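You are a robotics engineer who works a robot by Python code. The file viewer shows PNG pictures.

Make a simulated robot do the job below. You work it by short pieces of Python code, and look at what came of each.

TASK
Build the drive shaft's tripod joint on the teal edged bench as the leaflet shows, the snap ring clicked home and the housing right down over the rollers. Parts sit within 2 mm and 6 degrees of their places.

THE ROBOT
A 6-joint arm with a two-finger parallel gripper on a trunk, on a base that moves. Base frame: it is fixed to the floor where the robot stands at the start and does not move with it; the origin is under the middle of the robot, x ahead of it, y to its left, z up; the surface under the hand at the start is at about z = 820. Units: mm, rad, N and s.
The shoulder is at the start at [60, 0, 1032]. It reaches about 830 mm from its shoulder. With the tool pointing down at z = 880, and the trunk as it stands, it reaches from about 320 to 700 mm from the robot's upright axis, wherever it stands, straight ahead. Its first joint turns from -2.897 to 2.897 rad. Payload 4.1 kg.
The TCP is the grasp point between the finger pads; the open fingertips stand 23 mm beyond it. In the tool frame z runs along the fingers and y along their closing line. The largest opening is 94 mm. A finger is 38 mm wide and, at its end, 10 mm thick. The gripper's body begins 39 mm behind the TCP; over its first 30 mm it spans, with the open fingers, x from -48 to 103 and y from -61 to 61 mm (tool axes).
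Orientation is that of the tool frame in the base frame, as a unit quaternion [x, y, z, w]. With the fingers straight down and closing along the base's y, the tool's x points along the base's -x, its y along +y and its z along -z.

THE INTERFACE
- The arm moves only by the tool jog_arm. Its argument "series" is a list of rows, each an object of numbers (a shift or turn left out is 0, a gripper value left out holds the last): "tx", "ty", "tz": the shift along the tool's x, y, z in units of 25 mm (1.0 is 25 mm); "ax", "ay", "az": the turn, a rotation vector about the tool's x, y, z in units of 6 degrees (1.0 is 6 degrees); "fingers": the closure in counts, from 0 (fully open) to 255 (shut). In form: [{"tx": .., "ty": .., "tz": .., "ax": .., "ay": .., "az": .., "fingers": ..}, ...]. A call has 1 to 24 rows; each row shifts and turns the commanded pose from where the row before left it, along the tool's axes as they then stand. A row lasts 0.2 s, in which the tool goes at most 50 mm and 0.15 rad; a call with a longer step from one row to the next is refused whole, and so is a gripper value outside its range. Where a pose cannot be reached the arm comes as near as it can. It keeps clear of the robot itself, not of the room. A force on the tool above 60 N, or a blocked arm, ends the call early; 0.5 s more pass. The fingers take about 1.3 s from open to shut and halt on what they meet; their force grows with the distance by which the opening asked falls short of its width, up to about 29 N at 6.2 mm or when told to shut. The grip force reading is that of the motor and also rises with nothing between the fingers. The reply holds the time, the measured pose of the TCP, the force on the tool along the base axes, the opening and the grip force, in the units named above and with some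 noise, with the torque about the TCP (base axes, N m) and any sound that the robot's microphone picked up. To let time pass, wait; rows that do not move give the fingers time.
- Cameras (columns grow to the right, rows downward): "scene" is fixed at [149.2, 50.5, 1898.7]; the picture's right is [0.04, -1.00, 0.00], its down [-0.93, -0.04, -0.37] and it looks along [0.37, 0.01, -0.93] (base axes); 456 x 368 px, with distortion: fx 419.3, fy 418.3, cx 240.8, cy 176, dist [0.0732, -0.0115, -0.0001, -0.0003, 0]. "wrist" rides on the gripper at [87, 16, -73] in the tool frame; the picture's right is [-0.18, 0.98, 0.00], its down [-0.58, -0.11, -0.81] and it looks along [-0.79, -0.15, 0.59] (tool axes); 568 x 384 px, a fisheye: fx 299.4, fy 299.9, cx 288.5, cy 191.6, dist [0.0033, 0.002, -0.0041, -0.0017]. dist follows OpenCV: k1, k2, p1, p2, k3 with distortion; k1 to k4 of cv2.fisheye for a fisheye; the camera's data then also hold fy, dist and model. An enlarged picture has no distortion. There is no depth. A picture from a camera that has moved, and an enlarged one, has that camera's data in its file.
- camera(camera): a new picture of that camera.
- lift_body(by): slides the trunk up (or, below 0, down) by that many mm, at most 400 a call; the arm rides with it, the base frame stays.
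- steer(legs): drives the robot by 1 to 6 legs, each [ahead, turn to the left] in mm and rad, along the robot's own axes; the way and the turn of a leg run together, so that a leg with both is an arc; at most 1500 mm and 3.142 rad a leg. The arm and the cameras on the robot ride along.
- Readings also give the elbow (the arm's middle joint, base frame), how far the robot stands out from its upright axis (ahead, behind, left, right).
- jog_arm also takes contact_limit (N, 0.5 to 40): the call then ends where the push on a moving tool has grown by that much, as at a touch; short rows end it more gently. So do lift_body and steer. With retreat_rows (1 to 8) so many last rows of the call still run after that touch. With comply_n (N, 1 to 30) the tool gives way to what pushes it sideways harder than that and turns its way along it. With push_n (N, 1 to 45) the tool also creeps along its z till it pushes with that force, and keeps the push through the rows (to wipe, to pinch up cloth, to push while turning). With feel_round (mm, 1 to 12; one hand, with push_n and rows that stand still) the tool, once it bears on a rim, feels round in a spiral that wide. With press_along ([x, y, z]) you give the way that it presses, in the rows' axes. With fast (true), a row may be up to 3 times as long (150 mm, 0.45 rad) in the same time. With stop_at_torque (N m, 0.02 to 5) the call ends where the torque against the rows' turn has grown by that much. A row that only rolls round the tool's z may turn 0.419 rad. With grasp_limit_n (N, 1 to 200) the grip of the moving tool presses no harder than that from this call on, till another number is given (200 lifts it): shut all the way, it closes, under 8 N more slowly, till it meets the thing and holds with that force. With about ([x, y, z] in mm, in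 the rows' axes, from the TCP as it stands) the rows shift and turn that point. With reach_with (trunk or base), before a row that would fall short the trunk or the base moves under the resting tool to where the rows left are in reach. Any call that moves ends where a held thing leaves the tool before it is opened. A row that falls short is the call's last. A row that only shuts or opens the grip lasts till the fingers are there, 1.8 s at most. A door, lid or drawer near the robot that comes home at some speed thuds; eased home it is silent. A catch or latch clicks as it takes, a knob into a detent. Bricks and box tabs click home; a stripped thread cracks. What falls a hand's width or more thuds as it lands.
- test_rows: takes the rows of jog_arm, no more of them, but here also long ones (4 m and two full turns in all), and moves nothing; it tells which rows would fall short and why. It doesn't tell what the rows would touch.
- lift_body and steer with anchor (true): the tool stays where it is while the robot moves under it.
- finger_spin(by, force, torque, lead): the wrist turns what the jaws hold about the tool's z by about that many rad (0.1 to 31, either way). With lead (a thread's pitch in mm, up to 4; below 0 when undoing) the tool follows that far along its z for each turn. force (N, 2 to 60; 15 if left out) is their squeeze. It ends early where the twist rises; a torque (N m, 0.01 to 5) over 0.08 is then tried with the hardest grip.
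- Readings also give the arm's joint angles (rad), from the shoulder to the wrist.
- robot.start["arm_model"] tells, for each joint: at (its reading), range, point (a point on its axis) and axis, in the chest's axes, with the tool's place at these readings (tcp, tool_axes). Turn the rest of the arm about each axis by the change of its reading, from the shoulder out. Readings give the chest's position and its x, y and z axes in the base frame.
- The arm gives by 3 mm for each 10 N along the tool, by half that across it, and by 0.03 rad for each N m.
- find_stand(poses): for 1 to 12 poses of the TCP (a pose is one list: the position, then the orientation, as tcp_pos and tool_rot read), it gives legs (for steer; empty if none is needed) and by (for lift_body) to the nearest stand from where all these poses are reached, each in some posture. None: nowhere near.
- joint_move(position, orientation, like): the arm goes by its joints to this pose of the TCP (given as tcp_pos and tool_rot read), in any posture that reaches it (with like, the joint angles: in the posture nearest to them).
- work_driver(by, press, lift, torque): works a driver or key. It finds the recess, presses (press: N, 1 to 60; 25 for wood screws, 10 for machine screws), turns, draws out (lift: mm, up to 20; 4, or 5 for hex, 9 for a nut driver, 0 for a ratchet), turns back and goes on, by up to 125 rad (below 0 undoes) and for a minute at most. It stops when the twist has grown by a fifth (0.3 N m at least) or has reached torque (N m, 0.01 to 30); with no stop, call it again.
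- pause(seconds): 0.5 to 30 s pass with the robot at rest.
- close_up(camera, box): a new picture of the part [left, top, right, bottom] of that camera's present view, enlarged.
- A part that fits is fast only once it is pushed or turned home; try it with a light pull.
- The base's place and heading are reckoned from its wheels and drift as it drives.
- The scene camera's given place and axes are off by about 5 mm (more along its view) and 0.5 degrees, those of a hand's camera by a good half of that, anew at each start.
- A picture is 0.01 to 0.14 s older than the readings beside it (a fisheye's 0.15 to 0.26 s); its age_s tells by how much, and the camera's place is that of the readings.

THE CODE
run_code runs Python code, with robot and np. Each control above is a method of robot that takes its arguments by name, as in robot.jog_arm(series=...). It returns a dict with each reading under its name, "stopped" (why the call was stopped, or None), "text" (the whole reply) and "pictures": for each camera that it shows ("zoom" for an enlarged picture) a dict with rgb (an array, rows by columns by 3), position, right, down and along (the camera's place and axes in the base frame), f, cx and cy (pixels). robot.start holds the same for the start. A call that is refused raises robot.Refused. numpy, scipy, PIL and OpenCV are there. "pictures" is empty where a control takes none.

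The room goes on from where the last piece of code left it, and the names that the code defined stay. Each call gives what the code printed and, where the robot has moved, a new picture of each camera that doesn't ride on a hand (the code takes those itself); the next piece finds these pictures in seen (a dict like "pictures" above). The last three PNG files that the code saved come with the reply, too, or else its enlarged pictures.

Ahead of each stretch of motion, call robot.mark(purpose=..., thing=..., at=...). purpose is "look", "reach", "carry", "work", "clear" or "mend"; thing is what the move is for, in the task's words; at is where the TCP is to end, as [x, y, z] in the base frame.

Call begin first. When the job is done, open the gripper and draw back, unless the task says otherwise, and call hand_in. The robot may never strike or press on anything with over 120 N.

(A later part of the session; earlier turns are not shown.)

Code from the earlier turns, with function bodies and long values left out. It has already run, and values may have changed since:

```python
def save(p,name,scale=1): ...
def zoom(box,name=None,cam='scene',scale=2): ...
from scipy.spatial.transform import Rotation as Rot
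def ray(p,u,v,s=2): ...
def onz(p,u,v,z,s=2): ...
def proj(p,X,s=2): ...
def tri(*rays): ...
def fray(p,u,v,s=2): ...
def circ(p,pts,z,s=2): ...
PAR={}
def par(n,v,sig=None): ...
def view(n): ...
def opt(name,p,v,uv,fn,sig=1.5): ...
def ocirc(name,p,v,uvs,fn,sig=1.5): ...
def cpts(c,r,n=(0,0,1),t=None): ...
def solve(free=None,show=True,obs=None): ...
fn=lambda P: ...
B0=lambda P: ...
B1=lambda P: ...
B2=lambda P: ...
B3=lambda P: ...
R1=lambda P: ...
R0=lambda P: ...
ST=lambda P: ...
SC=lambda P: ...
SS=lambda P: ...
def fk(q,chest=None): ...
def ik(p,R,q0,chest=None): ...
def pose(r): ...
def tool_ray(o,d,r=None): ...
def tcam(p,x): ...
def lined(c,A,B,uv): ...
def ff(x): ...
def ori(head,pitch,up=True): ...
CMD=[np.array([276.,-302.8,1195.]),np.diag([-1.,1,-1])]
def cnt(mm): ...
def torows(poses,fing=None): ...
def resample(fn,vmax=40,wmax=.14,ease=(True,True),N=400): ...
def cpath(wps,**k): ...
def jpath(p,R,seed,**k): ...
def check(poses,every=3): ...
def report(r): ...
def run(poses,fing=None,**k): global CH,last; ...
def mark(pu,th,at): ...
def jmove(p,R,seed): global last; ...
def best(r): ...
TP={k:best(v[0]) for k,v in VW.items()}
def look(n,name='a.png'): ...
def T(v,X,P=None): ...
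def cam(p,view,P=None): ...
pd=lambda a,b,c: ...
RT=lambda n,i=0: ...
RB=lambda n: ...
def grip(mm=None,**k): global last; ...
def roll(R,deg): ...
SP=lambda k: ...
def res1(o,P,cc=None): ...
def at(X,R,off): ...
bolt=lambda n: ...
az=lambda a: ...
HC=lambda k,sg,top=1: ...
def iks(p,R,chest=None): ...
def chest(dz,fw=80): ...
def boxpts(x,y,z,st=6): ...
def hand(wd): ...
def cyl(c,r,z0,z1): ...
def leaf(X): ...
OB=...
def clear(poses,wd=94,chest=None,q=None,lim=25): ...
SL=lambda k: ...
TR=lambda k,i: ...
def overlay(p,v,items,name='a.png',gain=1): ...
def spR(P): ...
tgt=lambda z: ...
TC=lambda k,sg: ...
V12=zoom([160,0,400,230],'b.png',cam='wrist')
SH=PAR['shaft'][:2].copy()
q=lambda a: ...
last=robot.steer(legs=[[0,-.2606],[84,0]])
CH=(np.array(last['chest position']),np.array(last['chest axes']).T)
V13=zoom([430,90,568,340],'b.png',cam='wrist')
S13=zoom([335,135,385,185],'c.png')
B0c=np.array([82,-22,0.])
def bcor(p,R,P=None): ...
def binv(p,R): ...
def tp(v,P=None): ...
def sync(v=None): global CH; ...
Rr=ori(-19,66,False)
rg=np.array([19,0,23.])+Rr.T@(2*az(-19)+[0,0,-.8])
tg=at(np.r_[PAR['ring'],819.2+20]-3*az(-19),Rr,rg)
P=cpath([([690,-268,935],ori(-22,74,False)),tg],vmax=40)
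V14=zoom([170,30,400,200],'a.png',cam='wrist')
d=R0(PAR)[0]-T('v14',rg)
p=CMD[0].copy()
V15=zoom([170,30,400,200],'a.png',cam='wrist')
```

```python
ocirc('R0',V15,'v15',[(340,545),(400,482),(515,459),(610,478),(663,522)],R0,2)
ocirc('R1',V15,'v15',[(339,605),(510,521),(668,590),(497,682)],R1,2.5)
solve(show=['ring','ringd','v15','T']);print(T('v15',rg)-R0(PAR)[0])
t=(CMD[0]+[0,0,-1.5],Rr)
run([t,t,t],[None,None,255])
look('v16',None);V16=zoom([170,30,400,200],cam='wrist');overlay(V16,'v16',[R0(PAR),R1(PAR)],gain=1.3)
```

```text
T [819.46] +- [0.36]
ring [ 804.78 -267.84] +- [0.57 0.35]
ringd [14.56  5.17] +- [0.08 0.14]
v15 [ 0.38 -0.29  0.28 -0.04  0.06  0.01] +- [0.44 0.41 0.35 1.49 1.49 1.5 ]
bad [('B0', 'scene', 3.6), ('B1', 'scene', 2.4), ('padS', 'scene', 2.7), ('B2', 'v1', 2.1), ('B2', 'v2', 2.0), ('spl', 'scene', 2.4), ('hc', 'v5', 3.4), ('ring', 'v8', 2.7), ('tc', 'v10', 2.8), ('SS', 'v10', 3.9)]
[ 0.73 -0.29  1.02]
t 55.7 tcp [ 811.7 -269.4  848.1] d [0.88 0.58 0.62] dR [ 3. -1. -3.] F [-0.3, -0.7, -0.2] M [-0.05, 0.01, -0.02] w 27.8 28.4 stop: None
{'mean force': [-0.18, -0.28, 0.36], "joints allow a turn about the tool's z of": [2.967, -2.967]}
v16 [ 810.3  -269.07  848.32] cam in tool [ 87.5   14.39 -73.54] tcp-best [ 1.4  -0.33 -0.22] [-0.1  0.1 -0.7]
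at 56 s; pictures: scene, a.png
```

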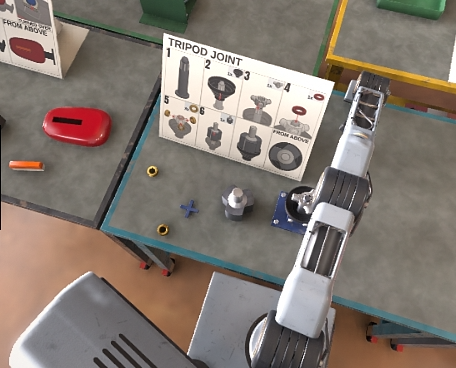

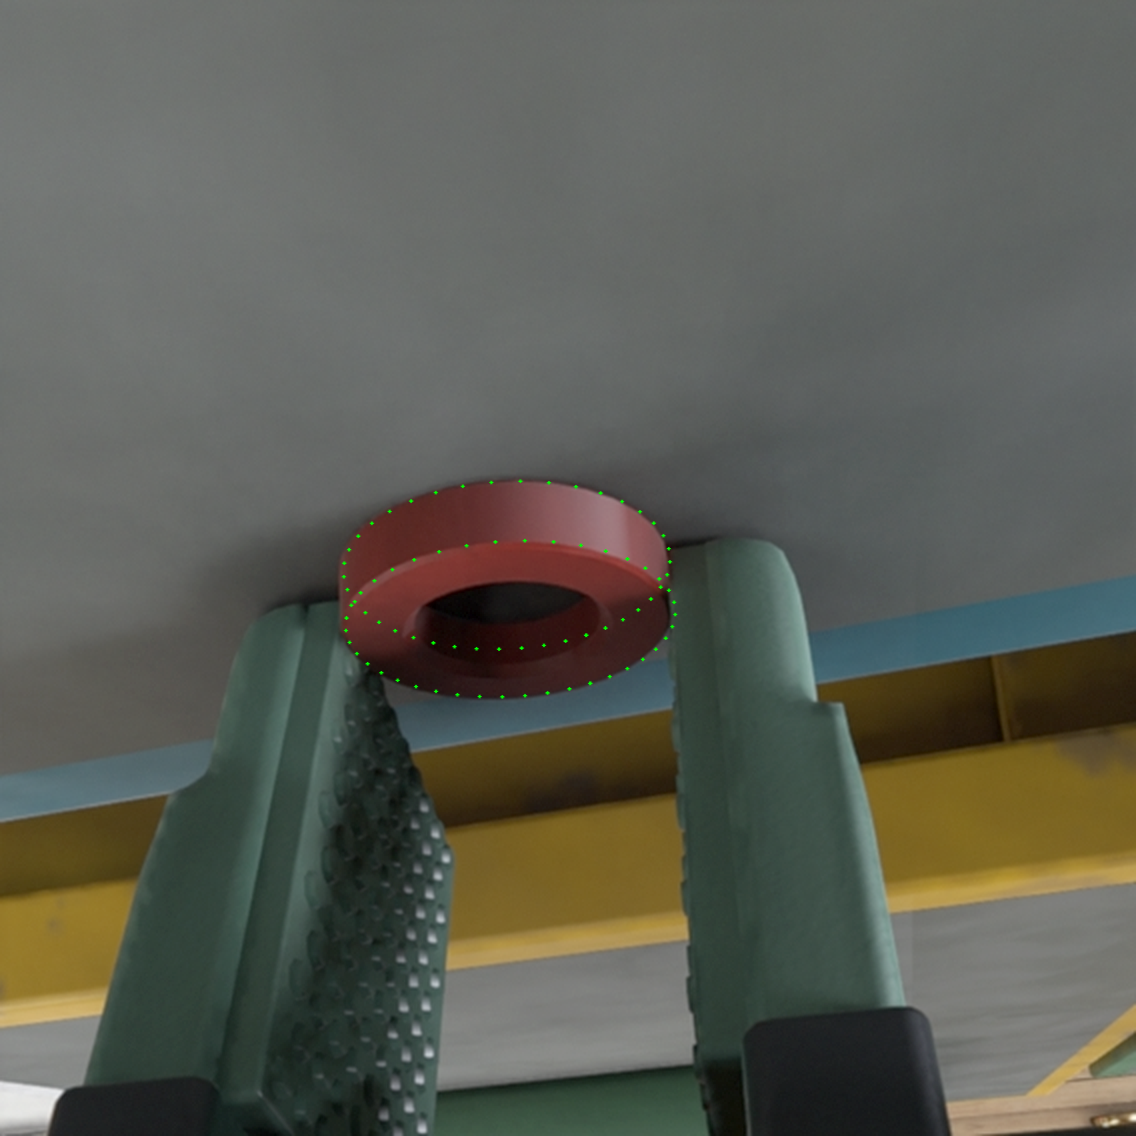

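```python
sync('v16');p,R=tp('v16');rg=R.T@(R0(PAR)[0]-p);rg[1]=0;rn=R.T@[0,0,1];print(rg,rn)
Rr2=ori(-10,66,False);tg=at(np.r_[SH,972],Rr2,rg)
P=cpath([(p+[-10,2,28],Rr),([660,-245,975],ori(-21,68,False)),([530,-150,1018],ori(-15,68,False)),tg],vmax=40);check(P,2);clear(P,28,lim=50)
mark('carry','snap ring',tg[0])
run(P)
look('v17',None);V17=zoom([170,0,400,200],cam='wrist');overlay(V17,'v17',[ST(PAR),(T('v17',rg),14.56,tp('v17')[1]@rn),(T('v17',rg+5.17*rn),14.56,tp('v17')[1]@rn)],gain=1.2)
```

```text
[17.71  0.   23.71] [-0.41  0.   -0.91]
0  [ 805. -269.  867.] cam [ 698. -213.  890.] wr [ 737. -246. 1028.] q [ 0.08  1.2   0.72  0.    0.8  -0.01] 0.07
2  [ 755. -262.  923.] cam [ 649. -205.  948.] wr [ 689. -238. 1085.] q [ 0.09  0.89  1.13  0.01  0.71 -0.01] 0.2
4  [ 689. -252.  961.] cam [ 585. -193.  988.] wr [ 627. -228. 1125.] q [ 0.12  0.63  1.46  0.01  0.66 -0.02] 0.16
6  [ 624. -228.  991.] cam [ 518. -170. 1019.] wr [ 562. -205. 1156.] q [ 0.12  0.39  1.76  0.02  0.62 -0.04] 0.14
8  [ 566. -182. 1013.] cam [ 458. -130. 1040.] wr [ 503. -162. 1177.] q [ 0.08  0.16  2.01  0.02  0.6  -0.05] 0.12
10  [ 509. -131. 1015.] cam [ 398.  -86. 1042.] wr [ 444. -115. 1179.] q [-0.   -0.06  2.25  0.02  0.56 -0.03] 0.12
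12  [ 473.  -94. 1001.] cam [ 358.  -56. 1024.] wr [ 402.  -82. 1163.] q [-0.08 -0.18  2.42 -0.    0.47  0.  ] 0.05
clear {('fing', 'table'): (18.8, 0), ('fore', 'leaf'): (31.5, 0), ('fing', 'shaft'): (9.8, 12), ('fing', 'spider'): (17.1, 12)}
t 58.8 tcp [ 473.   -95.6 1002.3] d [-0.23 -1.3   1.44] dR [-8. -1. -1.] F [-0.1, 0.7, -0.1] M [-0.03, 0.0, 0.01] w 27.8 29.2 stop: None
{"joints allow a turn about the tool's z of": [2.967, -2.967]}
v17 [ 472.59  -94.51 1002.27] cam in tool [ 86.57  15.41 -73.94] tcp-best [ 0.41 -1.09  0.03] [-0.8  0.3 -1.6]
at 59 s; pictures: scene, a.png
```

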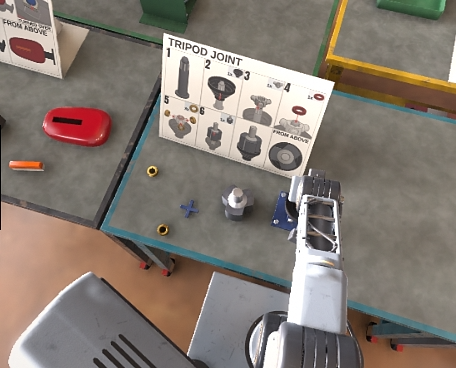

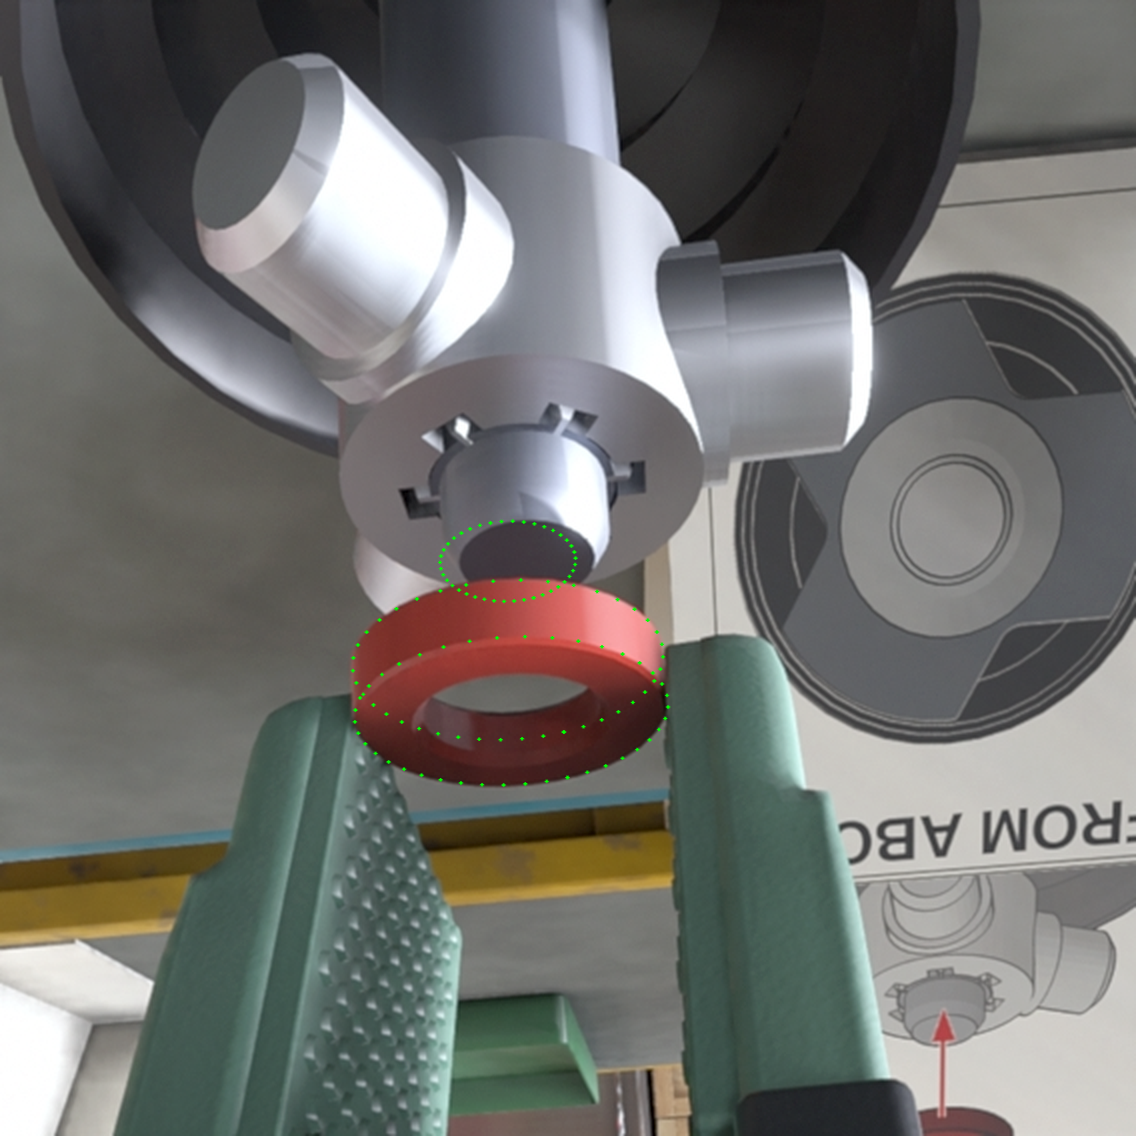

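```python
par('sm',[0,0,0,75.4],[.25,.25,.3,1.0])
smc=lambda P:np.r_[P['shaft'][:2]+P['sm'][:2],P['T']+P['shaftd'][4]+P['sm'][2]]
MT=lambda P:(smc(P)+[0,0,P['spih'][0]],P['spi'][2]);MB=lambda P:(smc(P),P['spi'][2])
par('tend',[33.8,6.5])
def MTR(k,i):
    def f(P):
        a=az(P['sm'][3]+120*k);d,r=(P['trun'][i],P['trun'][i+1]) if i<4 else P['tend']
        return smc(P)+[0,0,P['trun'][4]]+d*a,r,a
    return f
ocirc('ST',V17,'v17',[(460,562),(530,520),(595,560),(480,532)],ST)
ocirc('MT',V17,'v17',[(340,478),(530,354),(704,465),(630,572),(400,562),(400,388),(660,396)],MT)
ocirc('MB',V17,'v17',[(520,136),(617,163),(670,219)],MB)
ocirc('MT',V12,'v12',[(336,875),(495,765),(683,885),(600,968)],MT);ocirc('MB',V12,'v12',[(500,609),(622,641)],MB)
ocirc('te',V17,'v17',[(194,190),(285,60),(307,105),(222,229),(240,85),(275,190)],MTR(1,4),2)
ocirc('t2',V17,'v17',[(344,95),(320,187),(235,272)],MTR(1,2),2);ocirc('t2',V17,'v17',[(838,251),(853,345),(843,447)],MTR(0,2),2)
ocirc('t0',V17,'v17',[(716,241),(728,360),(726,484)],MTR(0,0),2)
solve(show=['base','shaft','v17','v12','sm','tend','trun','spih','spi','wrist']);print(PAR['base'][2])
print(T('v17',rg)-PAR['shaft'],MT(PAR))
V17b=zoom([215,60,330,165],cam='wrist');overlay(V17b,'v17',[ST(PAR),MT(PAR),(T('v17',rg),14.56,tp('v17')[1]@rn),(T('v17',rg+5.17*rn),14.56,tp('v17')[1]@rn)],gain=1.2)
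```

```text
wrist [ 87.14  20.13 -70.04  -3.9    2.57  -1.76] +- [0.27 0.18 0.34 1.04 1.   0.98]
shaft [466.9  -93.22 962.5 ] +- [0.24 0.21 0.31]
spi [491.23 333.19  17.51] +- [0.44 0.45 0.06]
spih [22.19] +- [0.1]
trun [20.13 10.5  31.67  8.52 11.07] +- [0.1  0.13 0.11 0.11 0.15]
v12 [-0.19 -0.09  0.26 -0.82 -0.7   0.4 ] +- [0.29 0.23 0.29 1.38 1.4  1.48]
base [ 0.71 -1.59  0.  ] +- [0.53 1.09 0.  ]
v17 [-0.09 -0.54 -0.05 -0.86  0.11  0.04] +- [0.41 0.49 0.28 1.53 1.45 1.49]
sm [ 0.09  0.05 -0.23 75.4 ] +- [0.18 0.11 0.21 0.25]
tend [33.47  6.51] +- [0.15 0.09]
bad [('B0', 'scene', 3.6), ('B1', 'scene', 2.4), ('padS', 'scene', 2.5), ('padS', 'scene', 2.0), ('B2', 'v1', 2.2), ('spl', 'scene', 2.4), ('hc', 'v5', 3.3), ('ring', 'v8', 2.6), ('tc', 'v10', 2.9), ('SS', 'v10', 4.1), ('padS', 'scene', 2.1), ('MT', 'v17', 3.1), ('MT', 'v12', 2.3)]
7.47123525479311e-05
[-0.08 -2.49 10.84] (array([467.  , -93.17, 954.76]), np.float64(17.510356209096))
at 59 s; pictures: a.png
```

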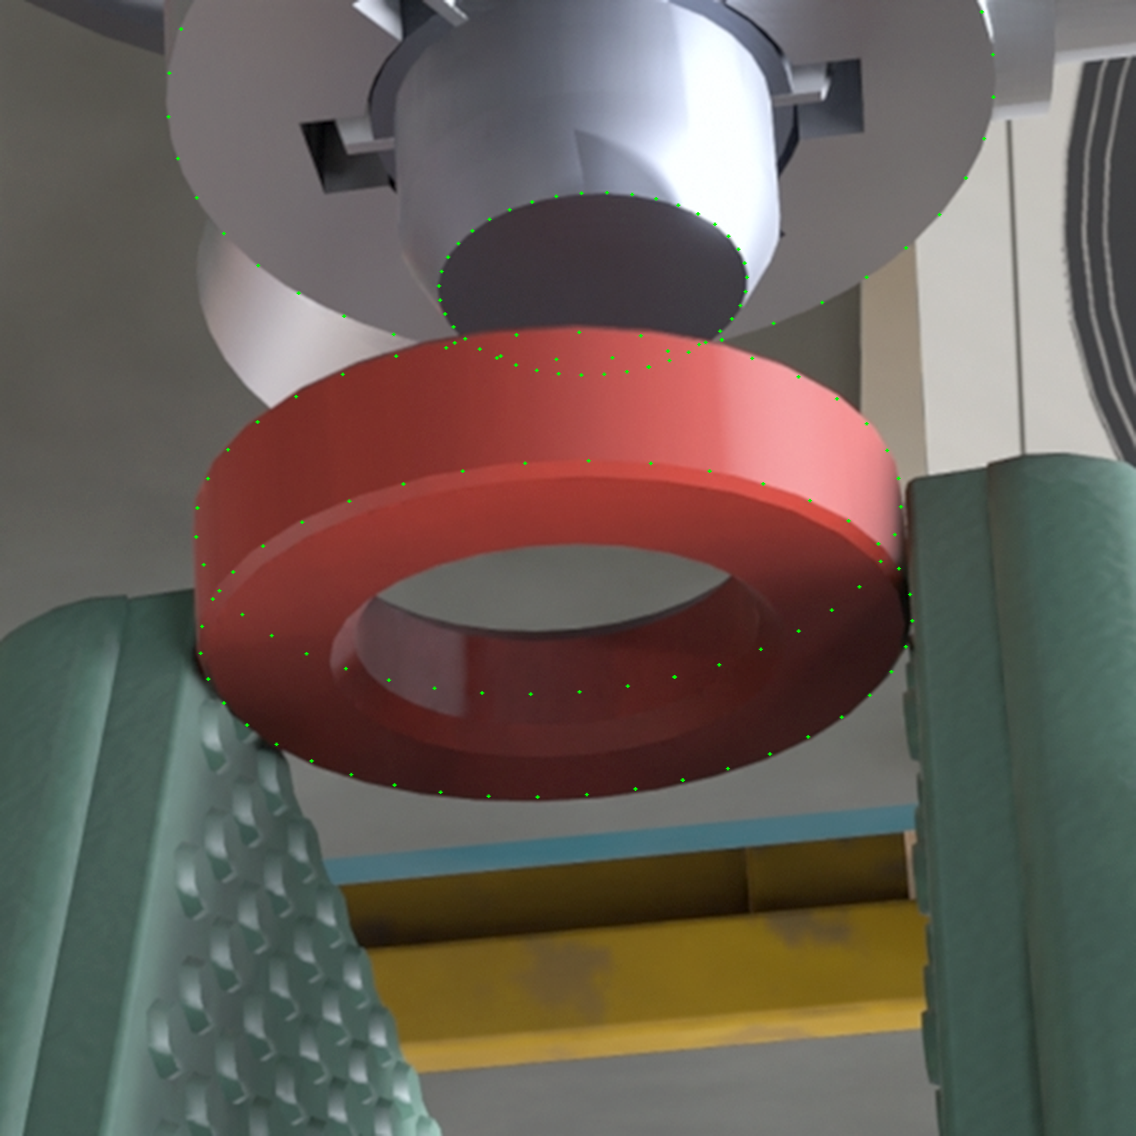

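```python
sync('v17');CMD[1]=Rr2;SH=PAR['shaft'][:2].copy()
d=PAR['shaft']-T('v17',rg)+[0,.1,0];p=CMD[0].copy();zr=T('v17',rg)[2]
mark('work','snap ring',p+[d[0],d[1],955-zr])
P=[(p+[d[0]*s,d[1]*s,z-zr],Rr2) for s,z in ((.5,971),(1,967.5),(1,964.5),(1,962.5),(1,961),(1,959.7),(1,958.4),(1,957.1),(1,955.8),(1,954.5))]
run(P,contact_limit=4)
look('v18',None);V18=zoom([215,60,330,165],cam='wrist');overlay(V18,'v18',[ST(PAR),MT(PAR),(T('v18',rg),14.56,tp('v18')[1]@rn),(T('v18',rg+5.17*rn),14.56,tp('v18')[1]@rn)],gain=1.2)
print(T('v18',rg)-PAR['shaft'])
```

```text
t 61.0 tcp [474.1 -92.8 987.8] d [0.81 1.22 4.42] dR [-10.   1.   0.] F [0.3, -4.0, -1.1] M [-0.06, -0.01, 0.02] w 27.8 29.4 stop: stopped in row 8: the force on the tool changed by as much as was asked; the commanded pose now lies on the row's line, as far along as the tool got
{"joints allow a turn about the tool's z of": [2.967, -2.967], 'stopped in row 8': "the force on the tool changed by as much as was asked; the commanded pose now lies on the row's line, as far along as the tool got"}
v18 [473.4  -92.52 988.12] cam in tool [ 87.33  15.02 -74.13] tcp-best [ 0.7  -0.28 -0.32] [-0.7  0.9 -1.2]
[ 0.78 -0.01 -3.26]
at 61 s; pictures: scene, a.png
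```

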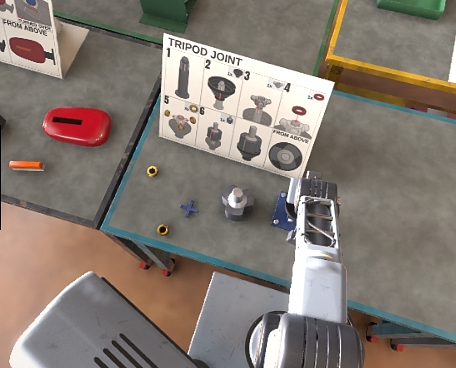

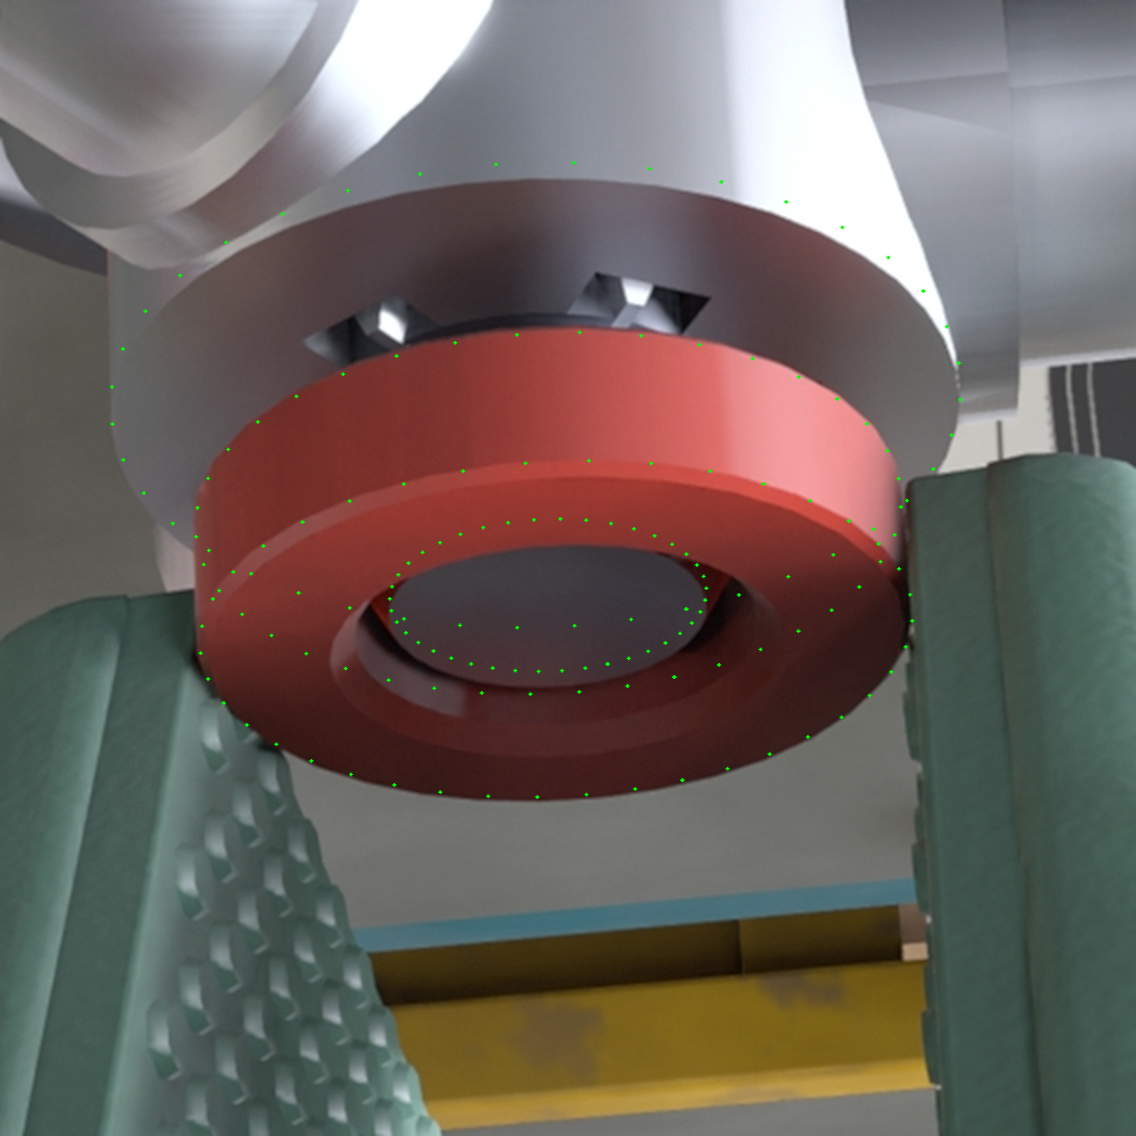

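```python
p=CMD[0].copy();CMD[1]=Rr2;t=(p+[.4,-.5,0],Rr2)
run([t]*7,push_n=25,press_along=[float(x) for x in Rr2.T@[0,0,-1]])
print(last['text'])
look('v19',None);V19=zoom([215,60,330,165],cam='wrist');overlay(V19,'v19',[ST(PAR),MT(PAR),(T('v19',rg),14.56,tp('v19')[1]@rn),(T('v19',rg+5.17*rn),14.56,tp('v19')[1]@rn)],gain=1.2)
print(T('v19',rg)-PAR['shaft'])
```

```text
t 62.5 tcp [475.1 -93.7 983.3] d [ 0.6 -0.4 -4.5] dR [-3. -2.  6.] F [-2.1, -3.9, 24.0] M [0.01, 0.2, 0.03] w 27.8 28.7 stop: None
{'mean force': [-1.59, -4.11, 21.11], "joints allow a turn about the tool's z of": [2.967, -2.967], 'heard': 'snap'}
time: 62.5
tcp_pos: [475.1, -93.7, 983.3]
tool_rot: [0.082, 0.974, -0.019, 0.208]
ft_force: [-2.1, -3.9, 24.0]
mean force: [-1.59, -4.11, 21.11]
moment: [0.01, 0.2, 0.03]
width: 27.8
gripper_force: 28.7
joint angles: [-0.093, -0.131, 0.0, 2.447, -0.016, 0.407, 0.021]
elbow: [135.3, -37.5, 1349.0]
joints allow a turn about the tool's z of: [2.967, -2.967]
trunk travel left (down, up): [-462.0, 128.0]
robot x, y, heading: [83.8, -23.6, -0.25]
stands out: [425.0, 255.0, 269.0, 268.0]
chest position: [80.9, -21.3, 1032.5]
chest axes: [[0.9676, -0.2526, 0.0011], [0.2526, 0.9676, 0.0005], [-0.0012, -0.0002, 1.0]]
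heard: snap
v19 [474.1  -92.82 983.56] cam in tool [ 87.72  13.55 -74.09] tcp-best [ 1.   -0.88 -0.26] [-0.2 -0.9  1.5]
[ 1.5  -0.14 -7.81]
at 63 s; pictures: scene, a.png
```

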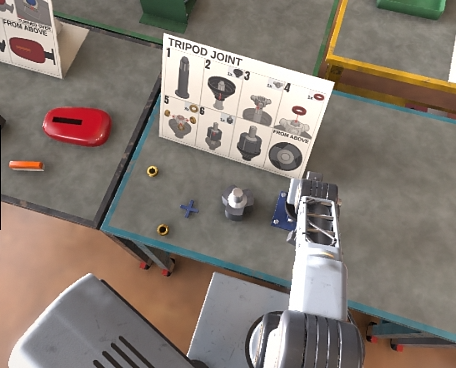

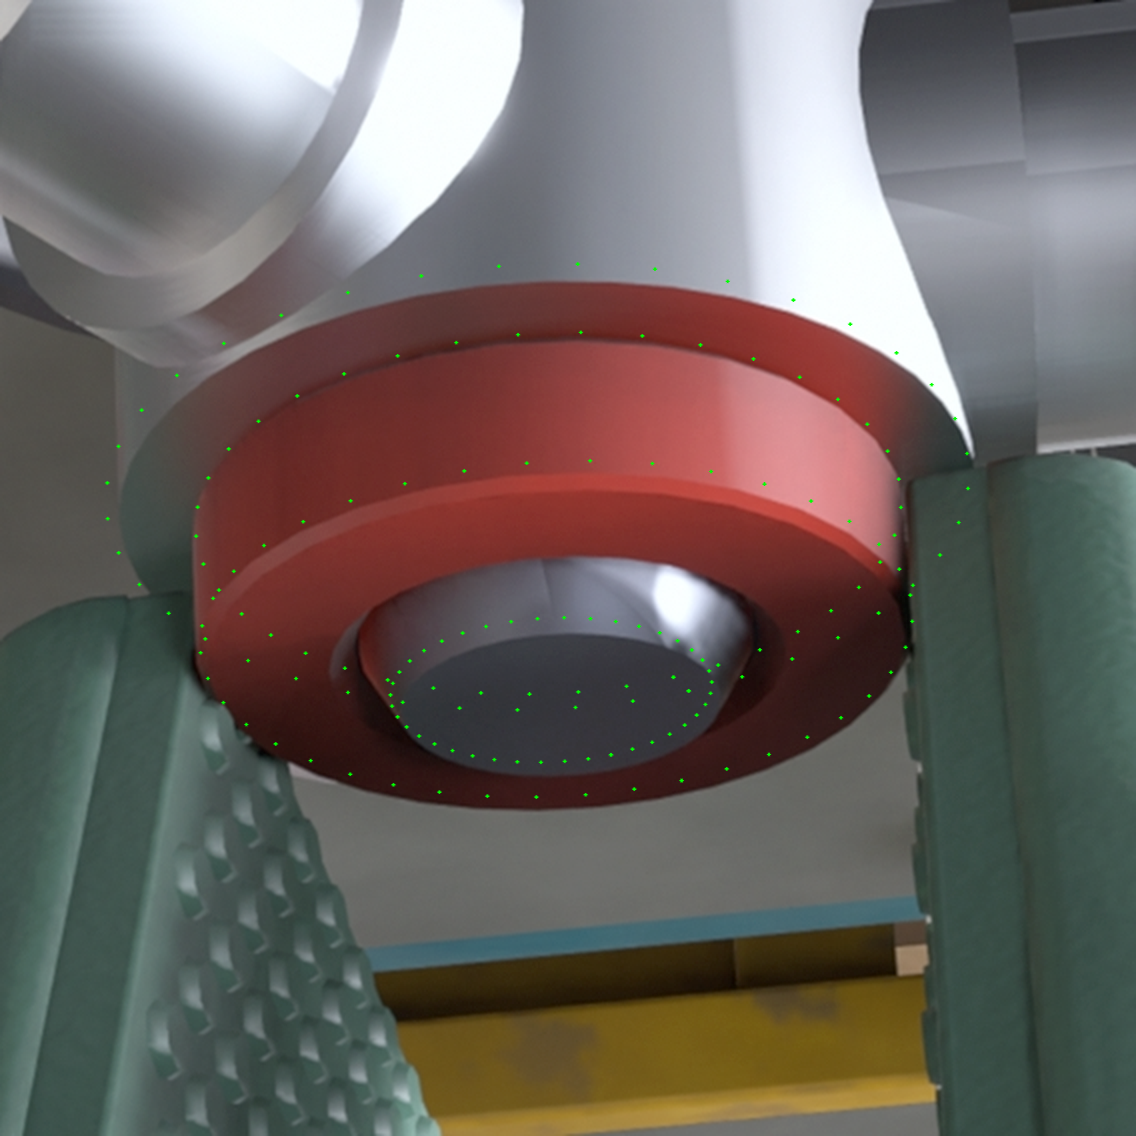

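```python
mark('work','snap ring',CMD[0])
run([tuple(CMD)]*4,push_n=5,press_along=[float(x) for x in Rr2.T@[0,0,1]])
look('v20',None);V20=zoom([215,60,330,165],cam='wrist');overlay(V20,'v20',[ST(PAR),MT(PAR)],gain=1.2)
print(T('v20',rg)-PAR['shaft'])
```

```text
t 63.6 tcp [472.6 -92.2 989.5] d [-2.5  1.5  6.2] dR [ 3.  6. -3.] F [0.5, 0.3, -0.3] M [-0.01, -0.01, 0.06] w 27.8 28.8 stop: None
{'mean force': [0.07, -2.39, 4.46], "joints allow a turn about the tool's z of": [2.967, -2.967], 'heard': 'pop'}
v20 [473.61 -92.62 989.66] cam in tool [ 86.66  16.28 -74.91] tcp-best [-1.01  0.42 -0.16] [ 1.8  0.4 -0.5]
[ 0.87  0.11 -1.68]
at 64 s; pictures: scene, a.png
```

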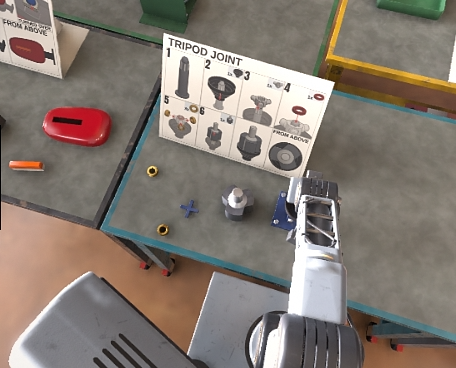

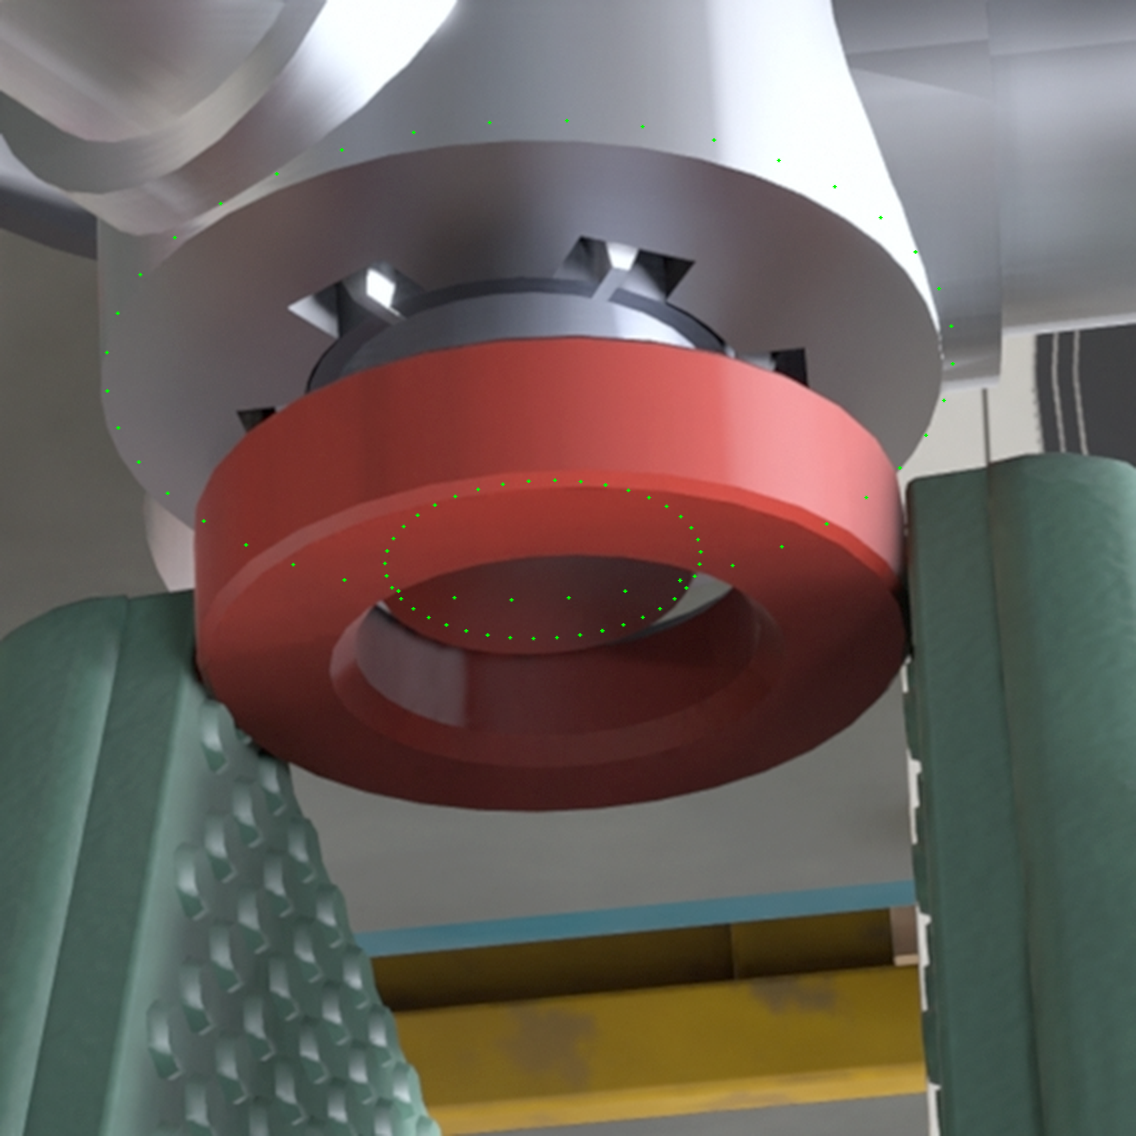

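```python
sync();CMD[1]=Rr2;p=CMD[0].copy()
mark('mend','snap ring',p+[0,0,-6])
dx=np.array([0,-.7,0])
run([(p+dx*s+[0,0,z],Rr2) for s,z in ((0,5),(.5,11),(1,12),(1,8),(1,3),(1,0),(1,-1.5))],contact_limit=6)
CMD[1]=Rr2
run([tuple(CMD)]*8,push_n=25,press_along=[float(x) for x in Rr2.T@[0,0,-1]])
look('v21',None);V21=zoom([215,60,330,165],cam='wrist');overlay(V21,'v21',[ST(PAR),MT(PAR)],gain=1.2)
print(T('v21',rg)-PAR['shaft'])
```

```text
t 65.5 tcp [474.6 -93.6 988.5] d [0.28 1.27 0.34] dR [-2.  3.  2.] F [1.1, -1.3, -0.1] M [-0.03, -0.02, 0.01] w 27.8 28.8 stop: None
{"joints allow a turn about the tool's z of": [2.967, -2.967]}
t 67.2 tcp [472.9 -93.7 983.5] d [-1.42  1.17 -4.66] dR [-2. -2.  2.] F [-0.7, 0.0, 26.3] M [0.07, 0.23, -0.03] w 27.8 28.3 stop: None
{'mean force': [-0.15, -0.7, 19.28], "joints allow a turn about the tool's z of": [2.967, -2.967]}
v21 [474.08 -93.35 983.91] cam in tool [ 87.46  15.2  -73.99] tcp-best [-1.18 -0.35 -0.41] [-0.2  0.6 -1.7]
[ 1.53 -0.64 -7.47]
at 67 s; pictures: scene, a.png
```

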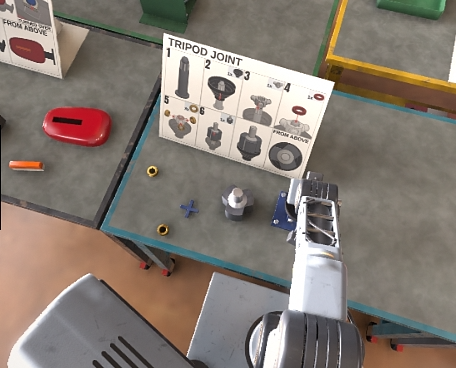

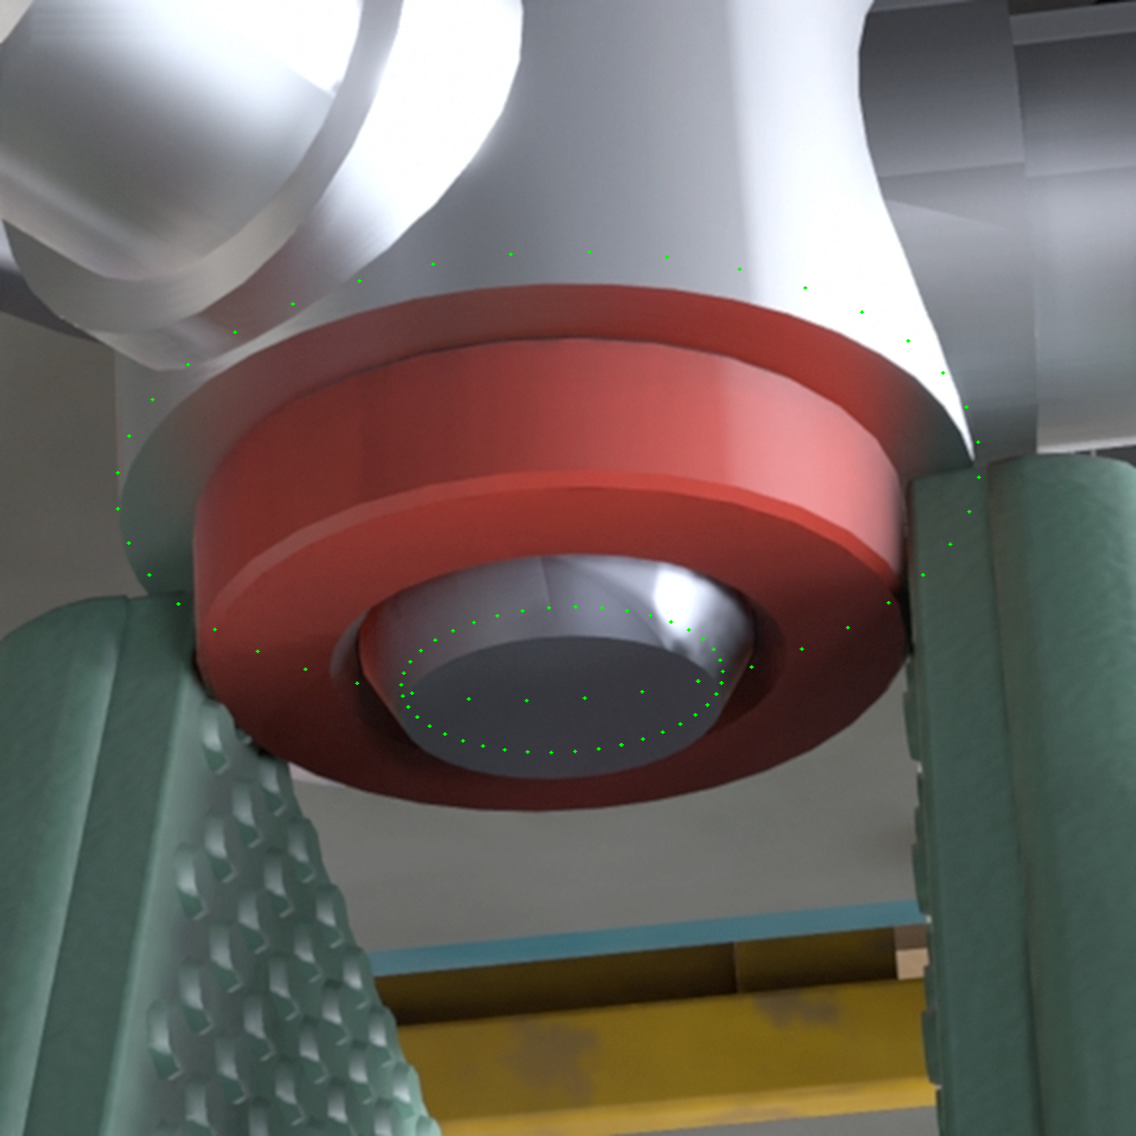

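```python
CMD[1]=Rr2;p=CMD[0].copy()
mark('work','snap ring',p)
run([(p+[0,0,z],Rr2) for z in (2.5,5,6.5,6.5,6.5,6.5)])
print(best(last)[0])
fz=last['mean force'][2]
if fz>-2 and best(last)[0][2]<985:
    dz=6.5+(fz+3)*.27
    run([(p+[0,0,dz],Rr2)]*4);print(dz,best(last)[0])
look('v22',None);V22=zoom([215,60,330,165],cam='wrist');overlay(V22,'v22',[],gain=1.2)
```

```text
t 68.5 tcp [472.8 -93.6 983.7] d [-0.1  0.1 -6.3] dR [-0. -2.  2.] F [2.3, -0.2, 8.0] M [0.08, 0.03, 0.02] w 27.8 28.9 stop: None
{'mean force': [1.56, -0.1, 7.6], "joints allow a turn about the tool's z of": [2.967, -2.967]}
[472.83 -94.15 984.37]
t 69.4 tcp [472.8 -93.6 983.7] d [-0.1   0.1  -9.16] dR [-2.  5.  4.] F [0.3, 0.0, -0.1] M [-0.02, 0.0, -0.01] w 27.8 29.0 stop: None
{'mean force': [-0.01, -0.12, 0.43], "joints allow a turn about the tool's z of": [2.967, -2.967]}
9.362 [473.31 -93.89 984.55]
v22 [473.31 -93.89 984.55] cam in tool [ 86.47  15.44 -72.66] tcp-best [-0.51  0.29 -0.85] [-0.5  0.7  0.9]
at 69 s; pictures: scene, a.png
```

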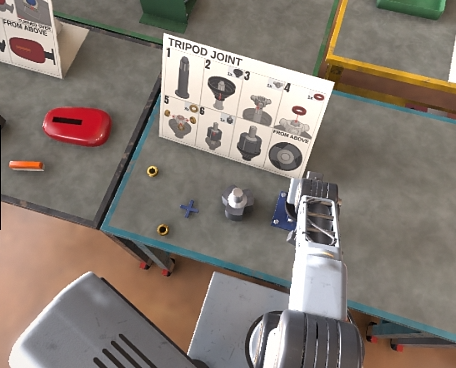

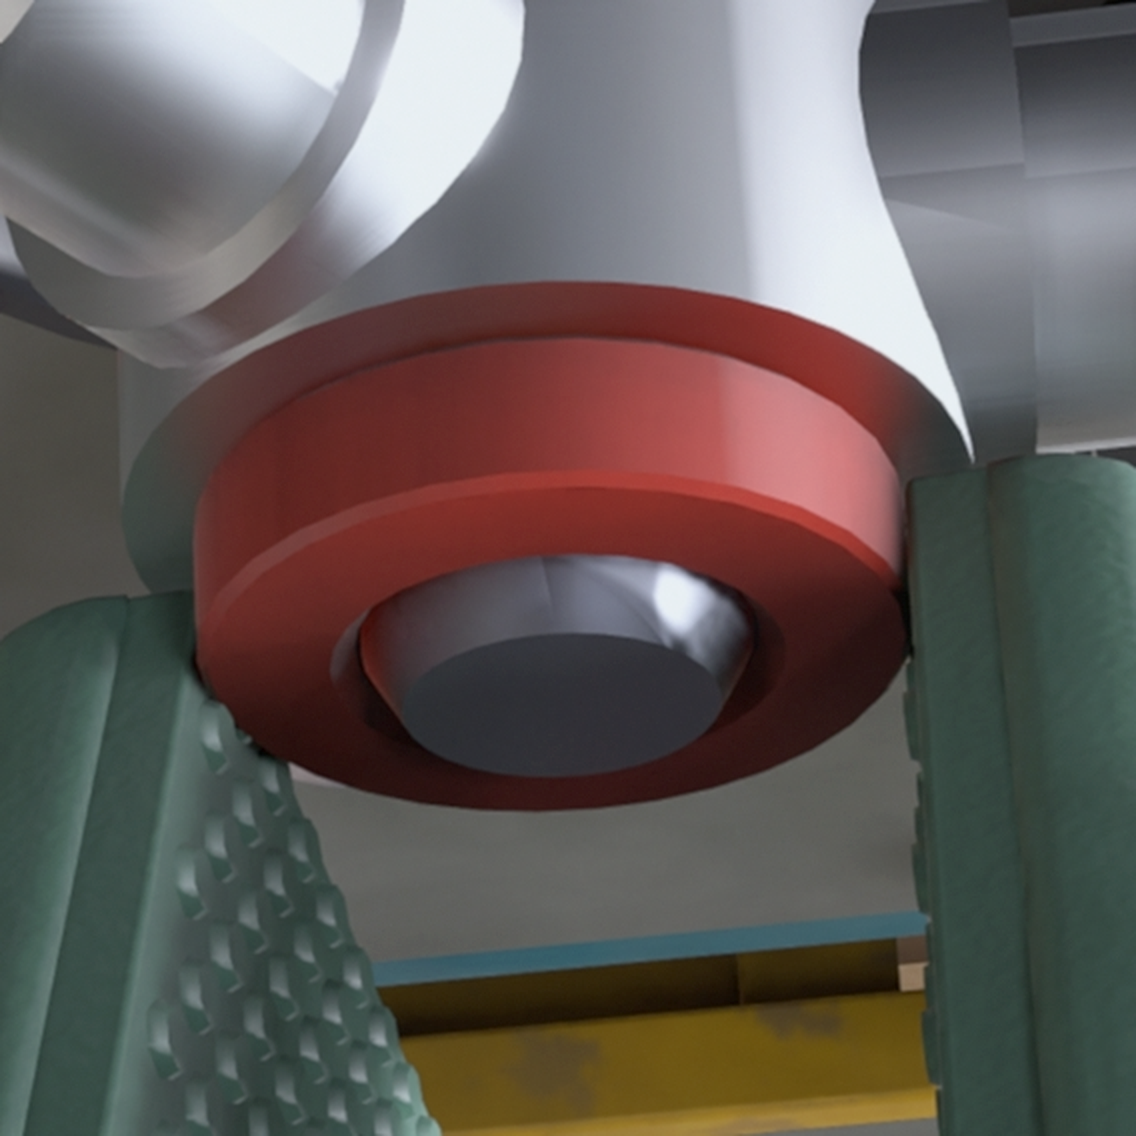

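```python
run([(CMD[0]+[0,0,1.3],Rr2)]*5);print(best(last)[0])
look('v23',None);V23=zoom([215,60,330,165],cam='wrist');overlay(V23,'v23',[],gain=1.2)
```

```text
t 70.5 tcp [473.1 -93.7 985.6] d [ 0.2   0.   -8.56] dR [-2.  5.  4.] F [0.7, -0.5, 0.2] M [-0.01, -0.01, 0.02] w 27.8 29.0 stop: None
{'mean force': [0.01, 0.13, 0.33], "joints allow a turn about the tool's z of": [2.967, -2.967]}
[473.1  -93.88 985.89]
v23 [473.1  -93.88 985.89] cam in tool [ 86.69  16.1  -72.71] tcp-best [-0.    0.18 -0.29] [-0.5  0.7  1. ]
at 71 s; pictures: scene, a.png
```

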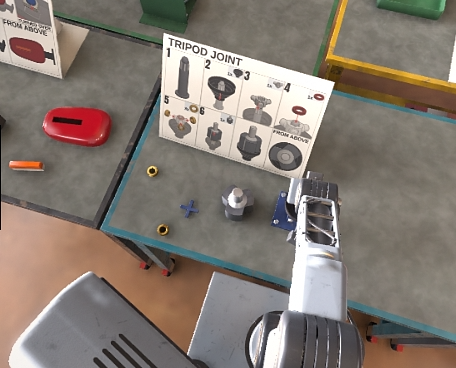

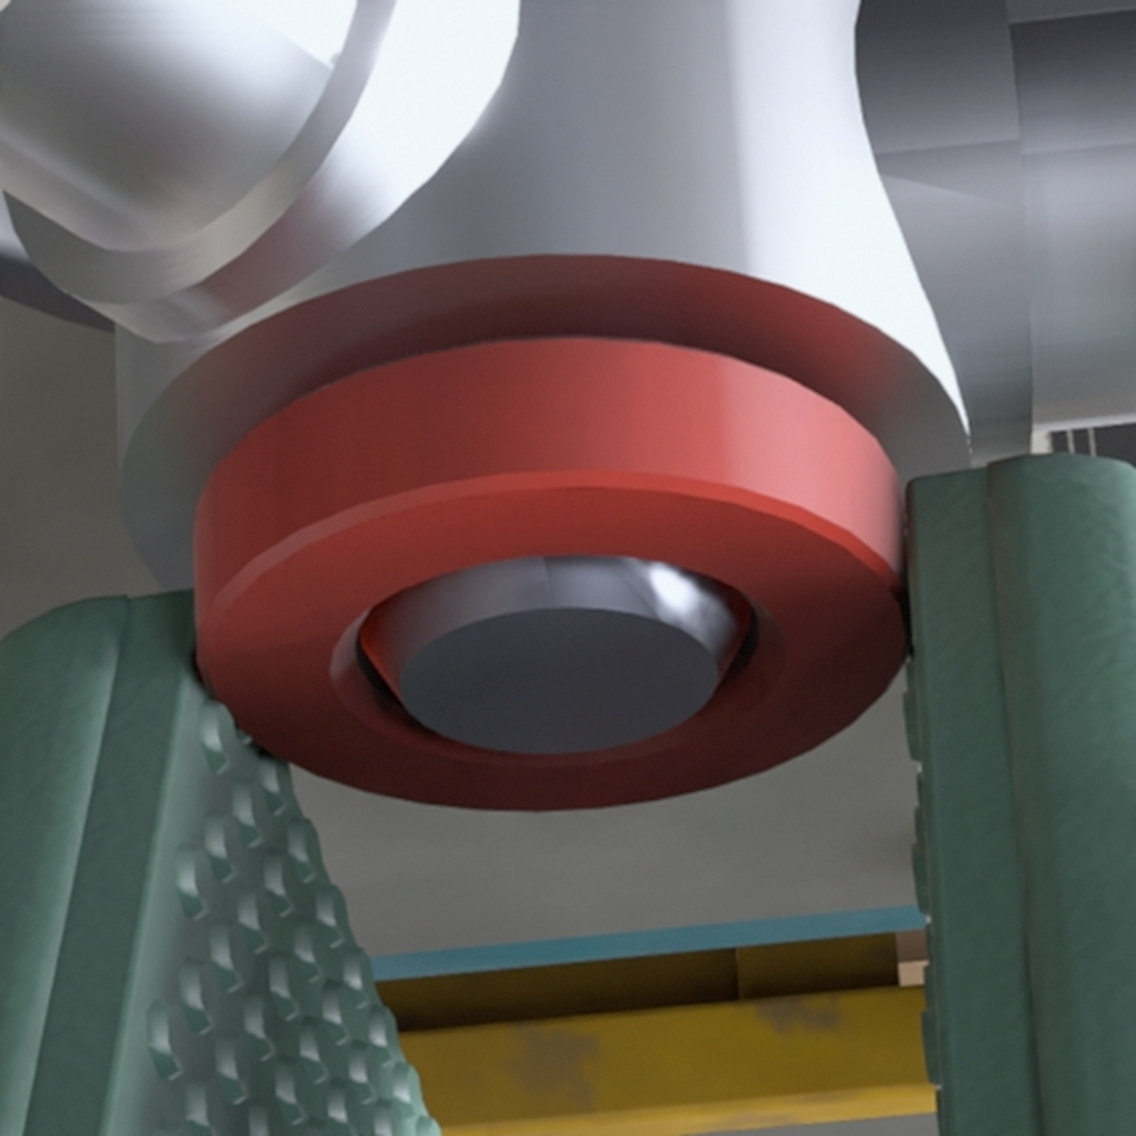

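```python
sync();CMD[1]=Rr2;p=CMD[0].copy()
mark('mend','snap ring',p+[0,0,-1.5])
run([(p+[0,0,z],Rr2) for z in (4,14,30,45,54,56,50,38,25,16,12)])
print(bcor(*best(last))[0]-p)
e=bcor(*best(last))[0]-p;dx=-np.r_[e[:2],0]*.6
run([(p+dx+[0,0,z],Rr2) for z in (8.5,6,4,2.5)],contact_limit=5)
CMD[1]=Rr2
run([tuple(CMD)]*8,push_n=25,press_along=[float(x) for x in Rr2.T@[0,0,-1]])
look('v24',None);V24=zoom([215,60,330,165],cam='wrist');overlay(V24,'v24',[],gain=1.2)
```

```text
t 73.0 tcp [472.6 -93.5 996.8] d [-1.22  1.93 -1.09] dR [-0.  2.  4.] F [-0.7, -0.8, 0.6] M [0.01, 0.0, 0.02] w 27.8 29.2 stop: None
{"joints allow a turn about the tool's z of": [2.967, -2.967]}
[-0.28 -0.31 11.42]
t 74.3 tcp [473.9 -93.5 986.7] d [-0.09  1.75 -1.69] dR [-2.  3.  4.] F [0.7, -0.7, -0.3] M [-0.02, 0.02, 0.03] w 27.8 29.1 stop: None
{"joints allow a turn about the tool's z of": [2.967, -2.967]}
t 76.1 tcp [474.  -92.8 983.5] d [ 0.01  2.45 -4.89] dR [-0. -2.  2.] F [-1.6, -0.3, 25.1] M [0.07, 0.25, 0.04] w 27.8 29.5 stop: None
{'mean force': [-1.06, -0.4, 19.95], "joints allow a turn about the tool's z of": [2.967, -2.967]}
v24 [474.18 -93.18 984.04] cam in tool [ 87.71  14.3  -74.05] tcp-best [-0.18  0.38 -0.54] [ 1.3  0.5 -1.3]
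at 76 s; pictures: scene, a.png
```

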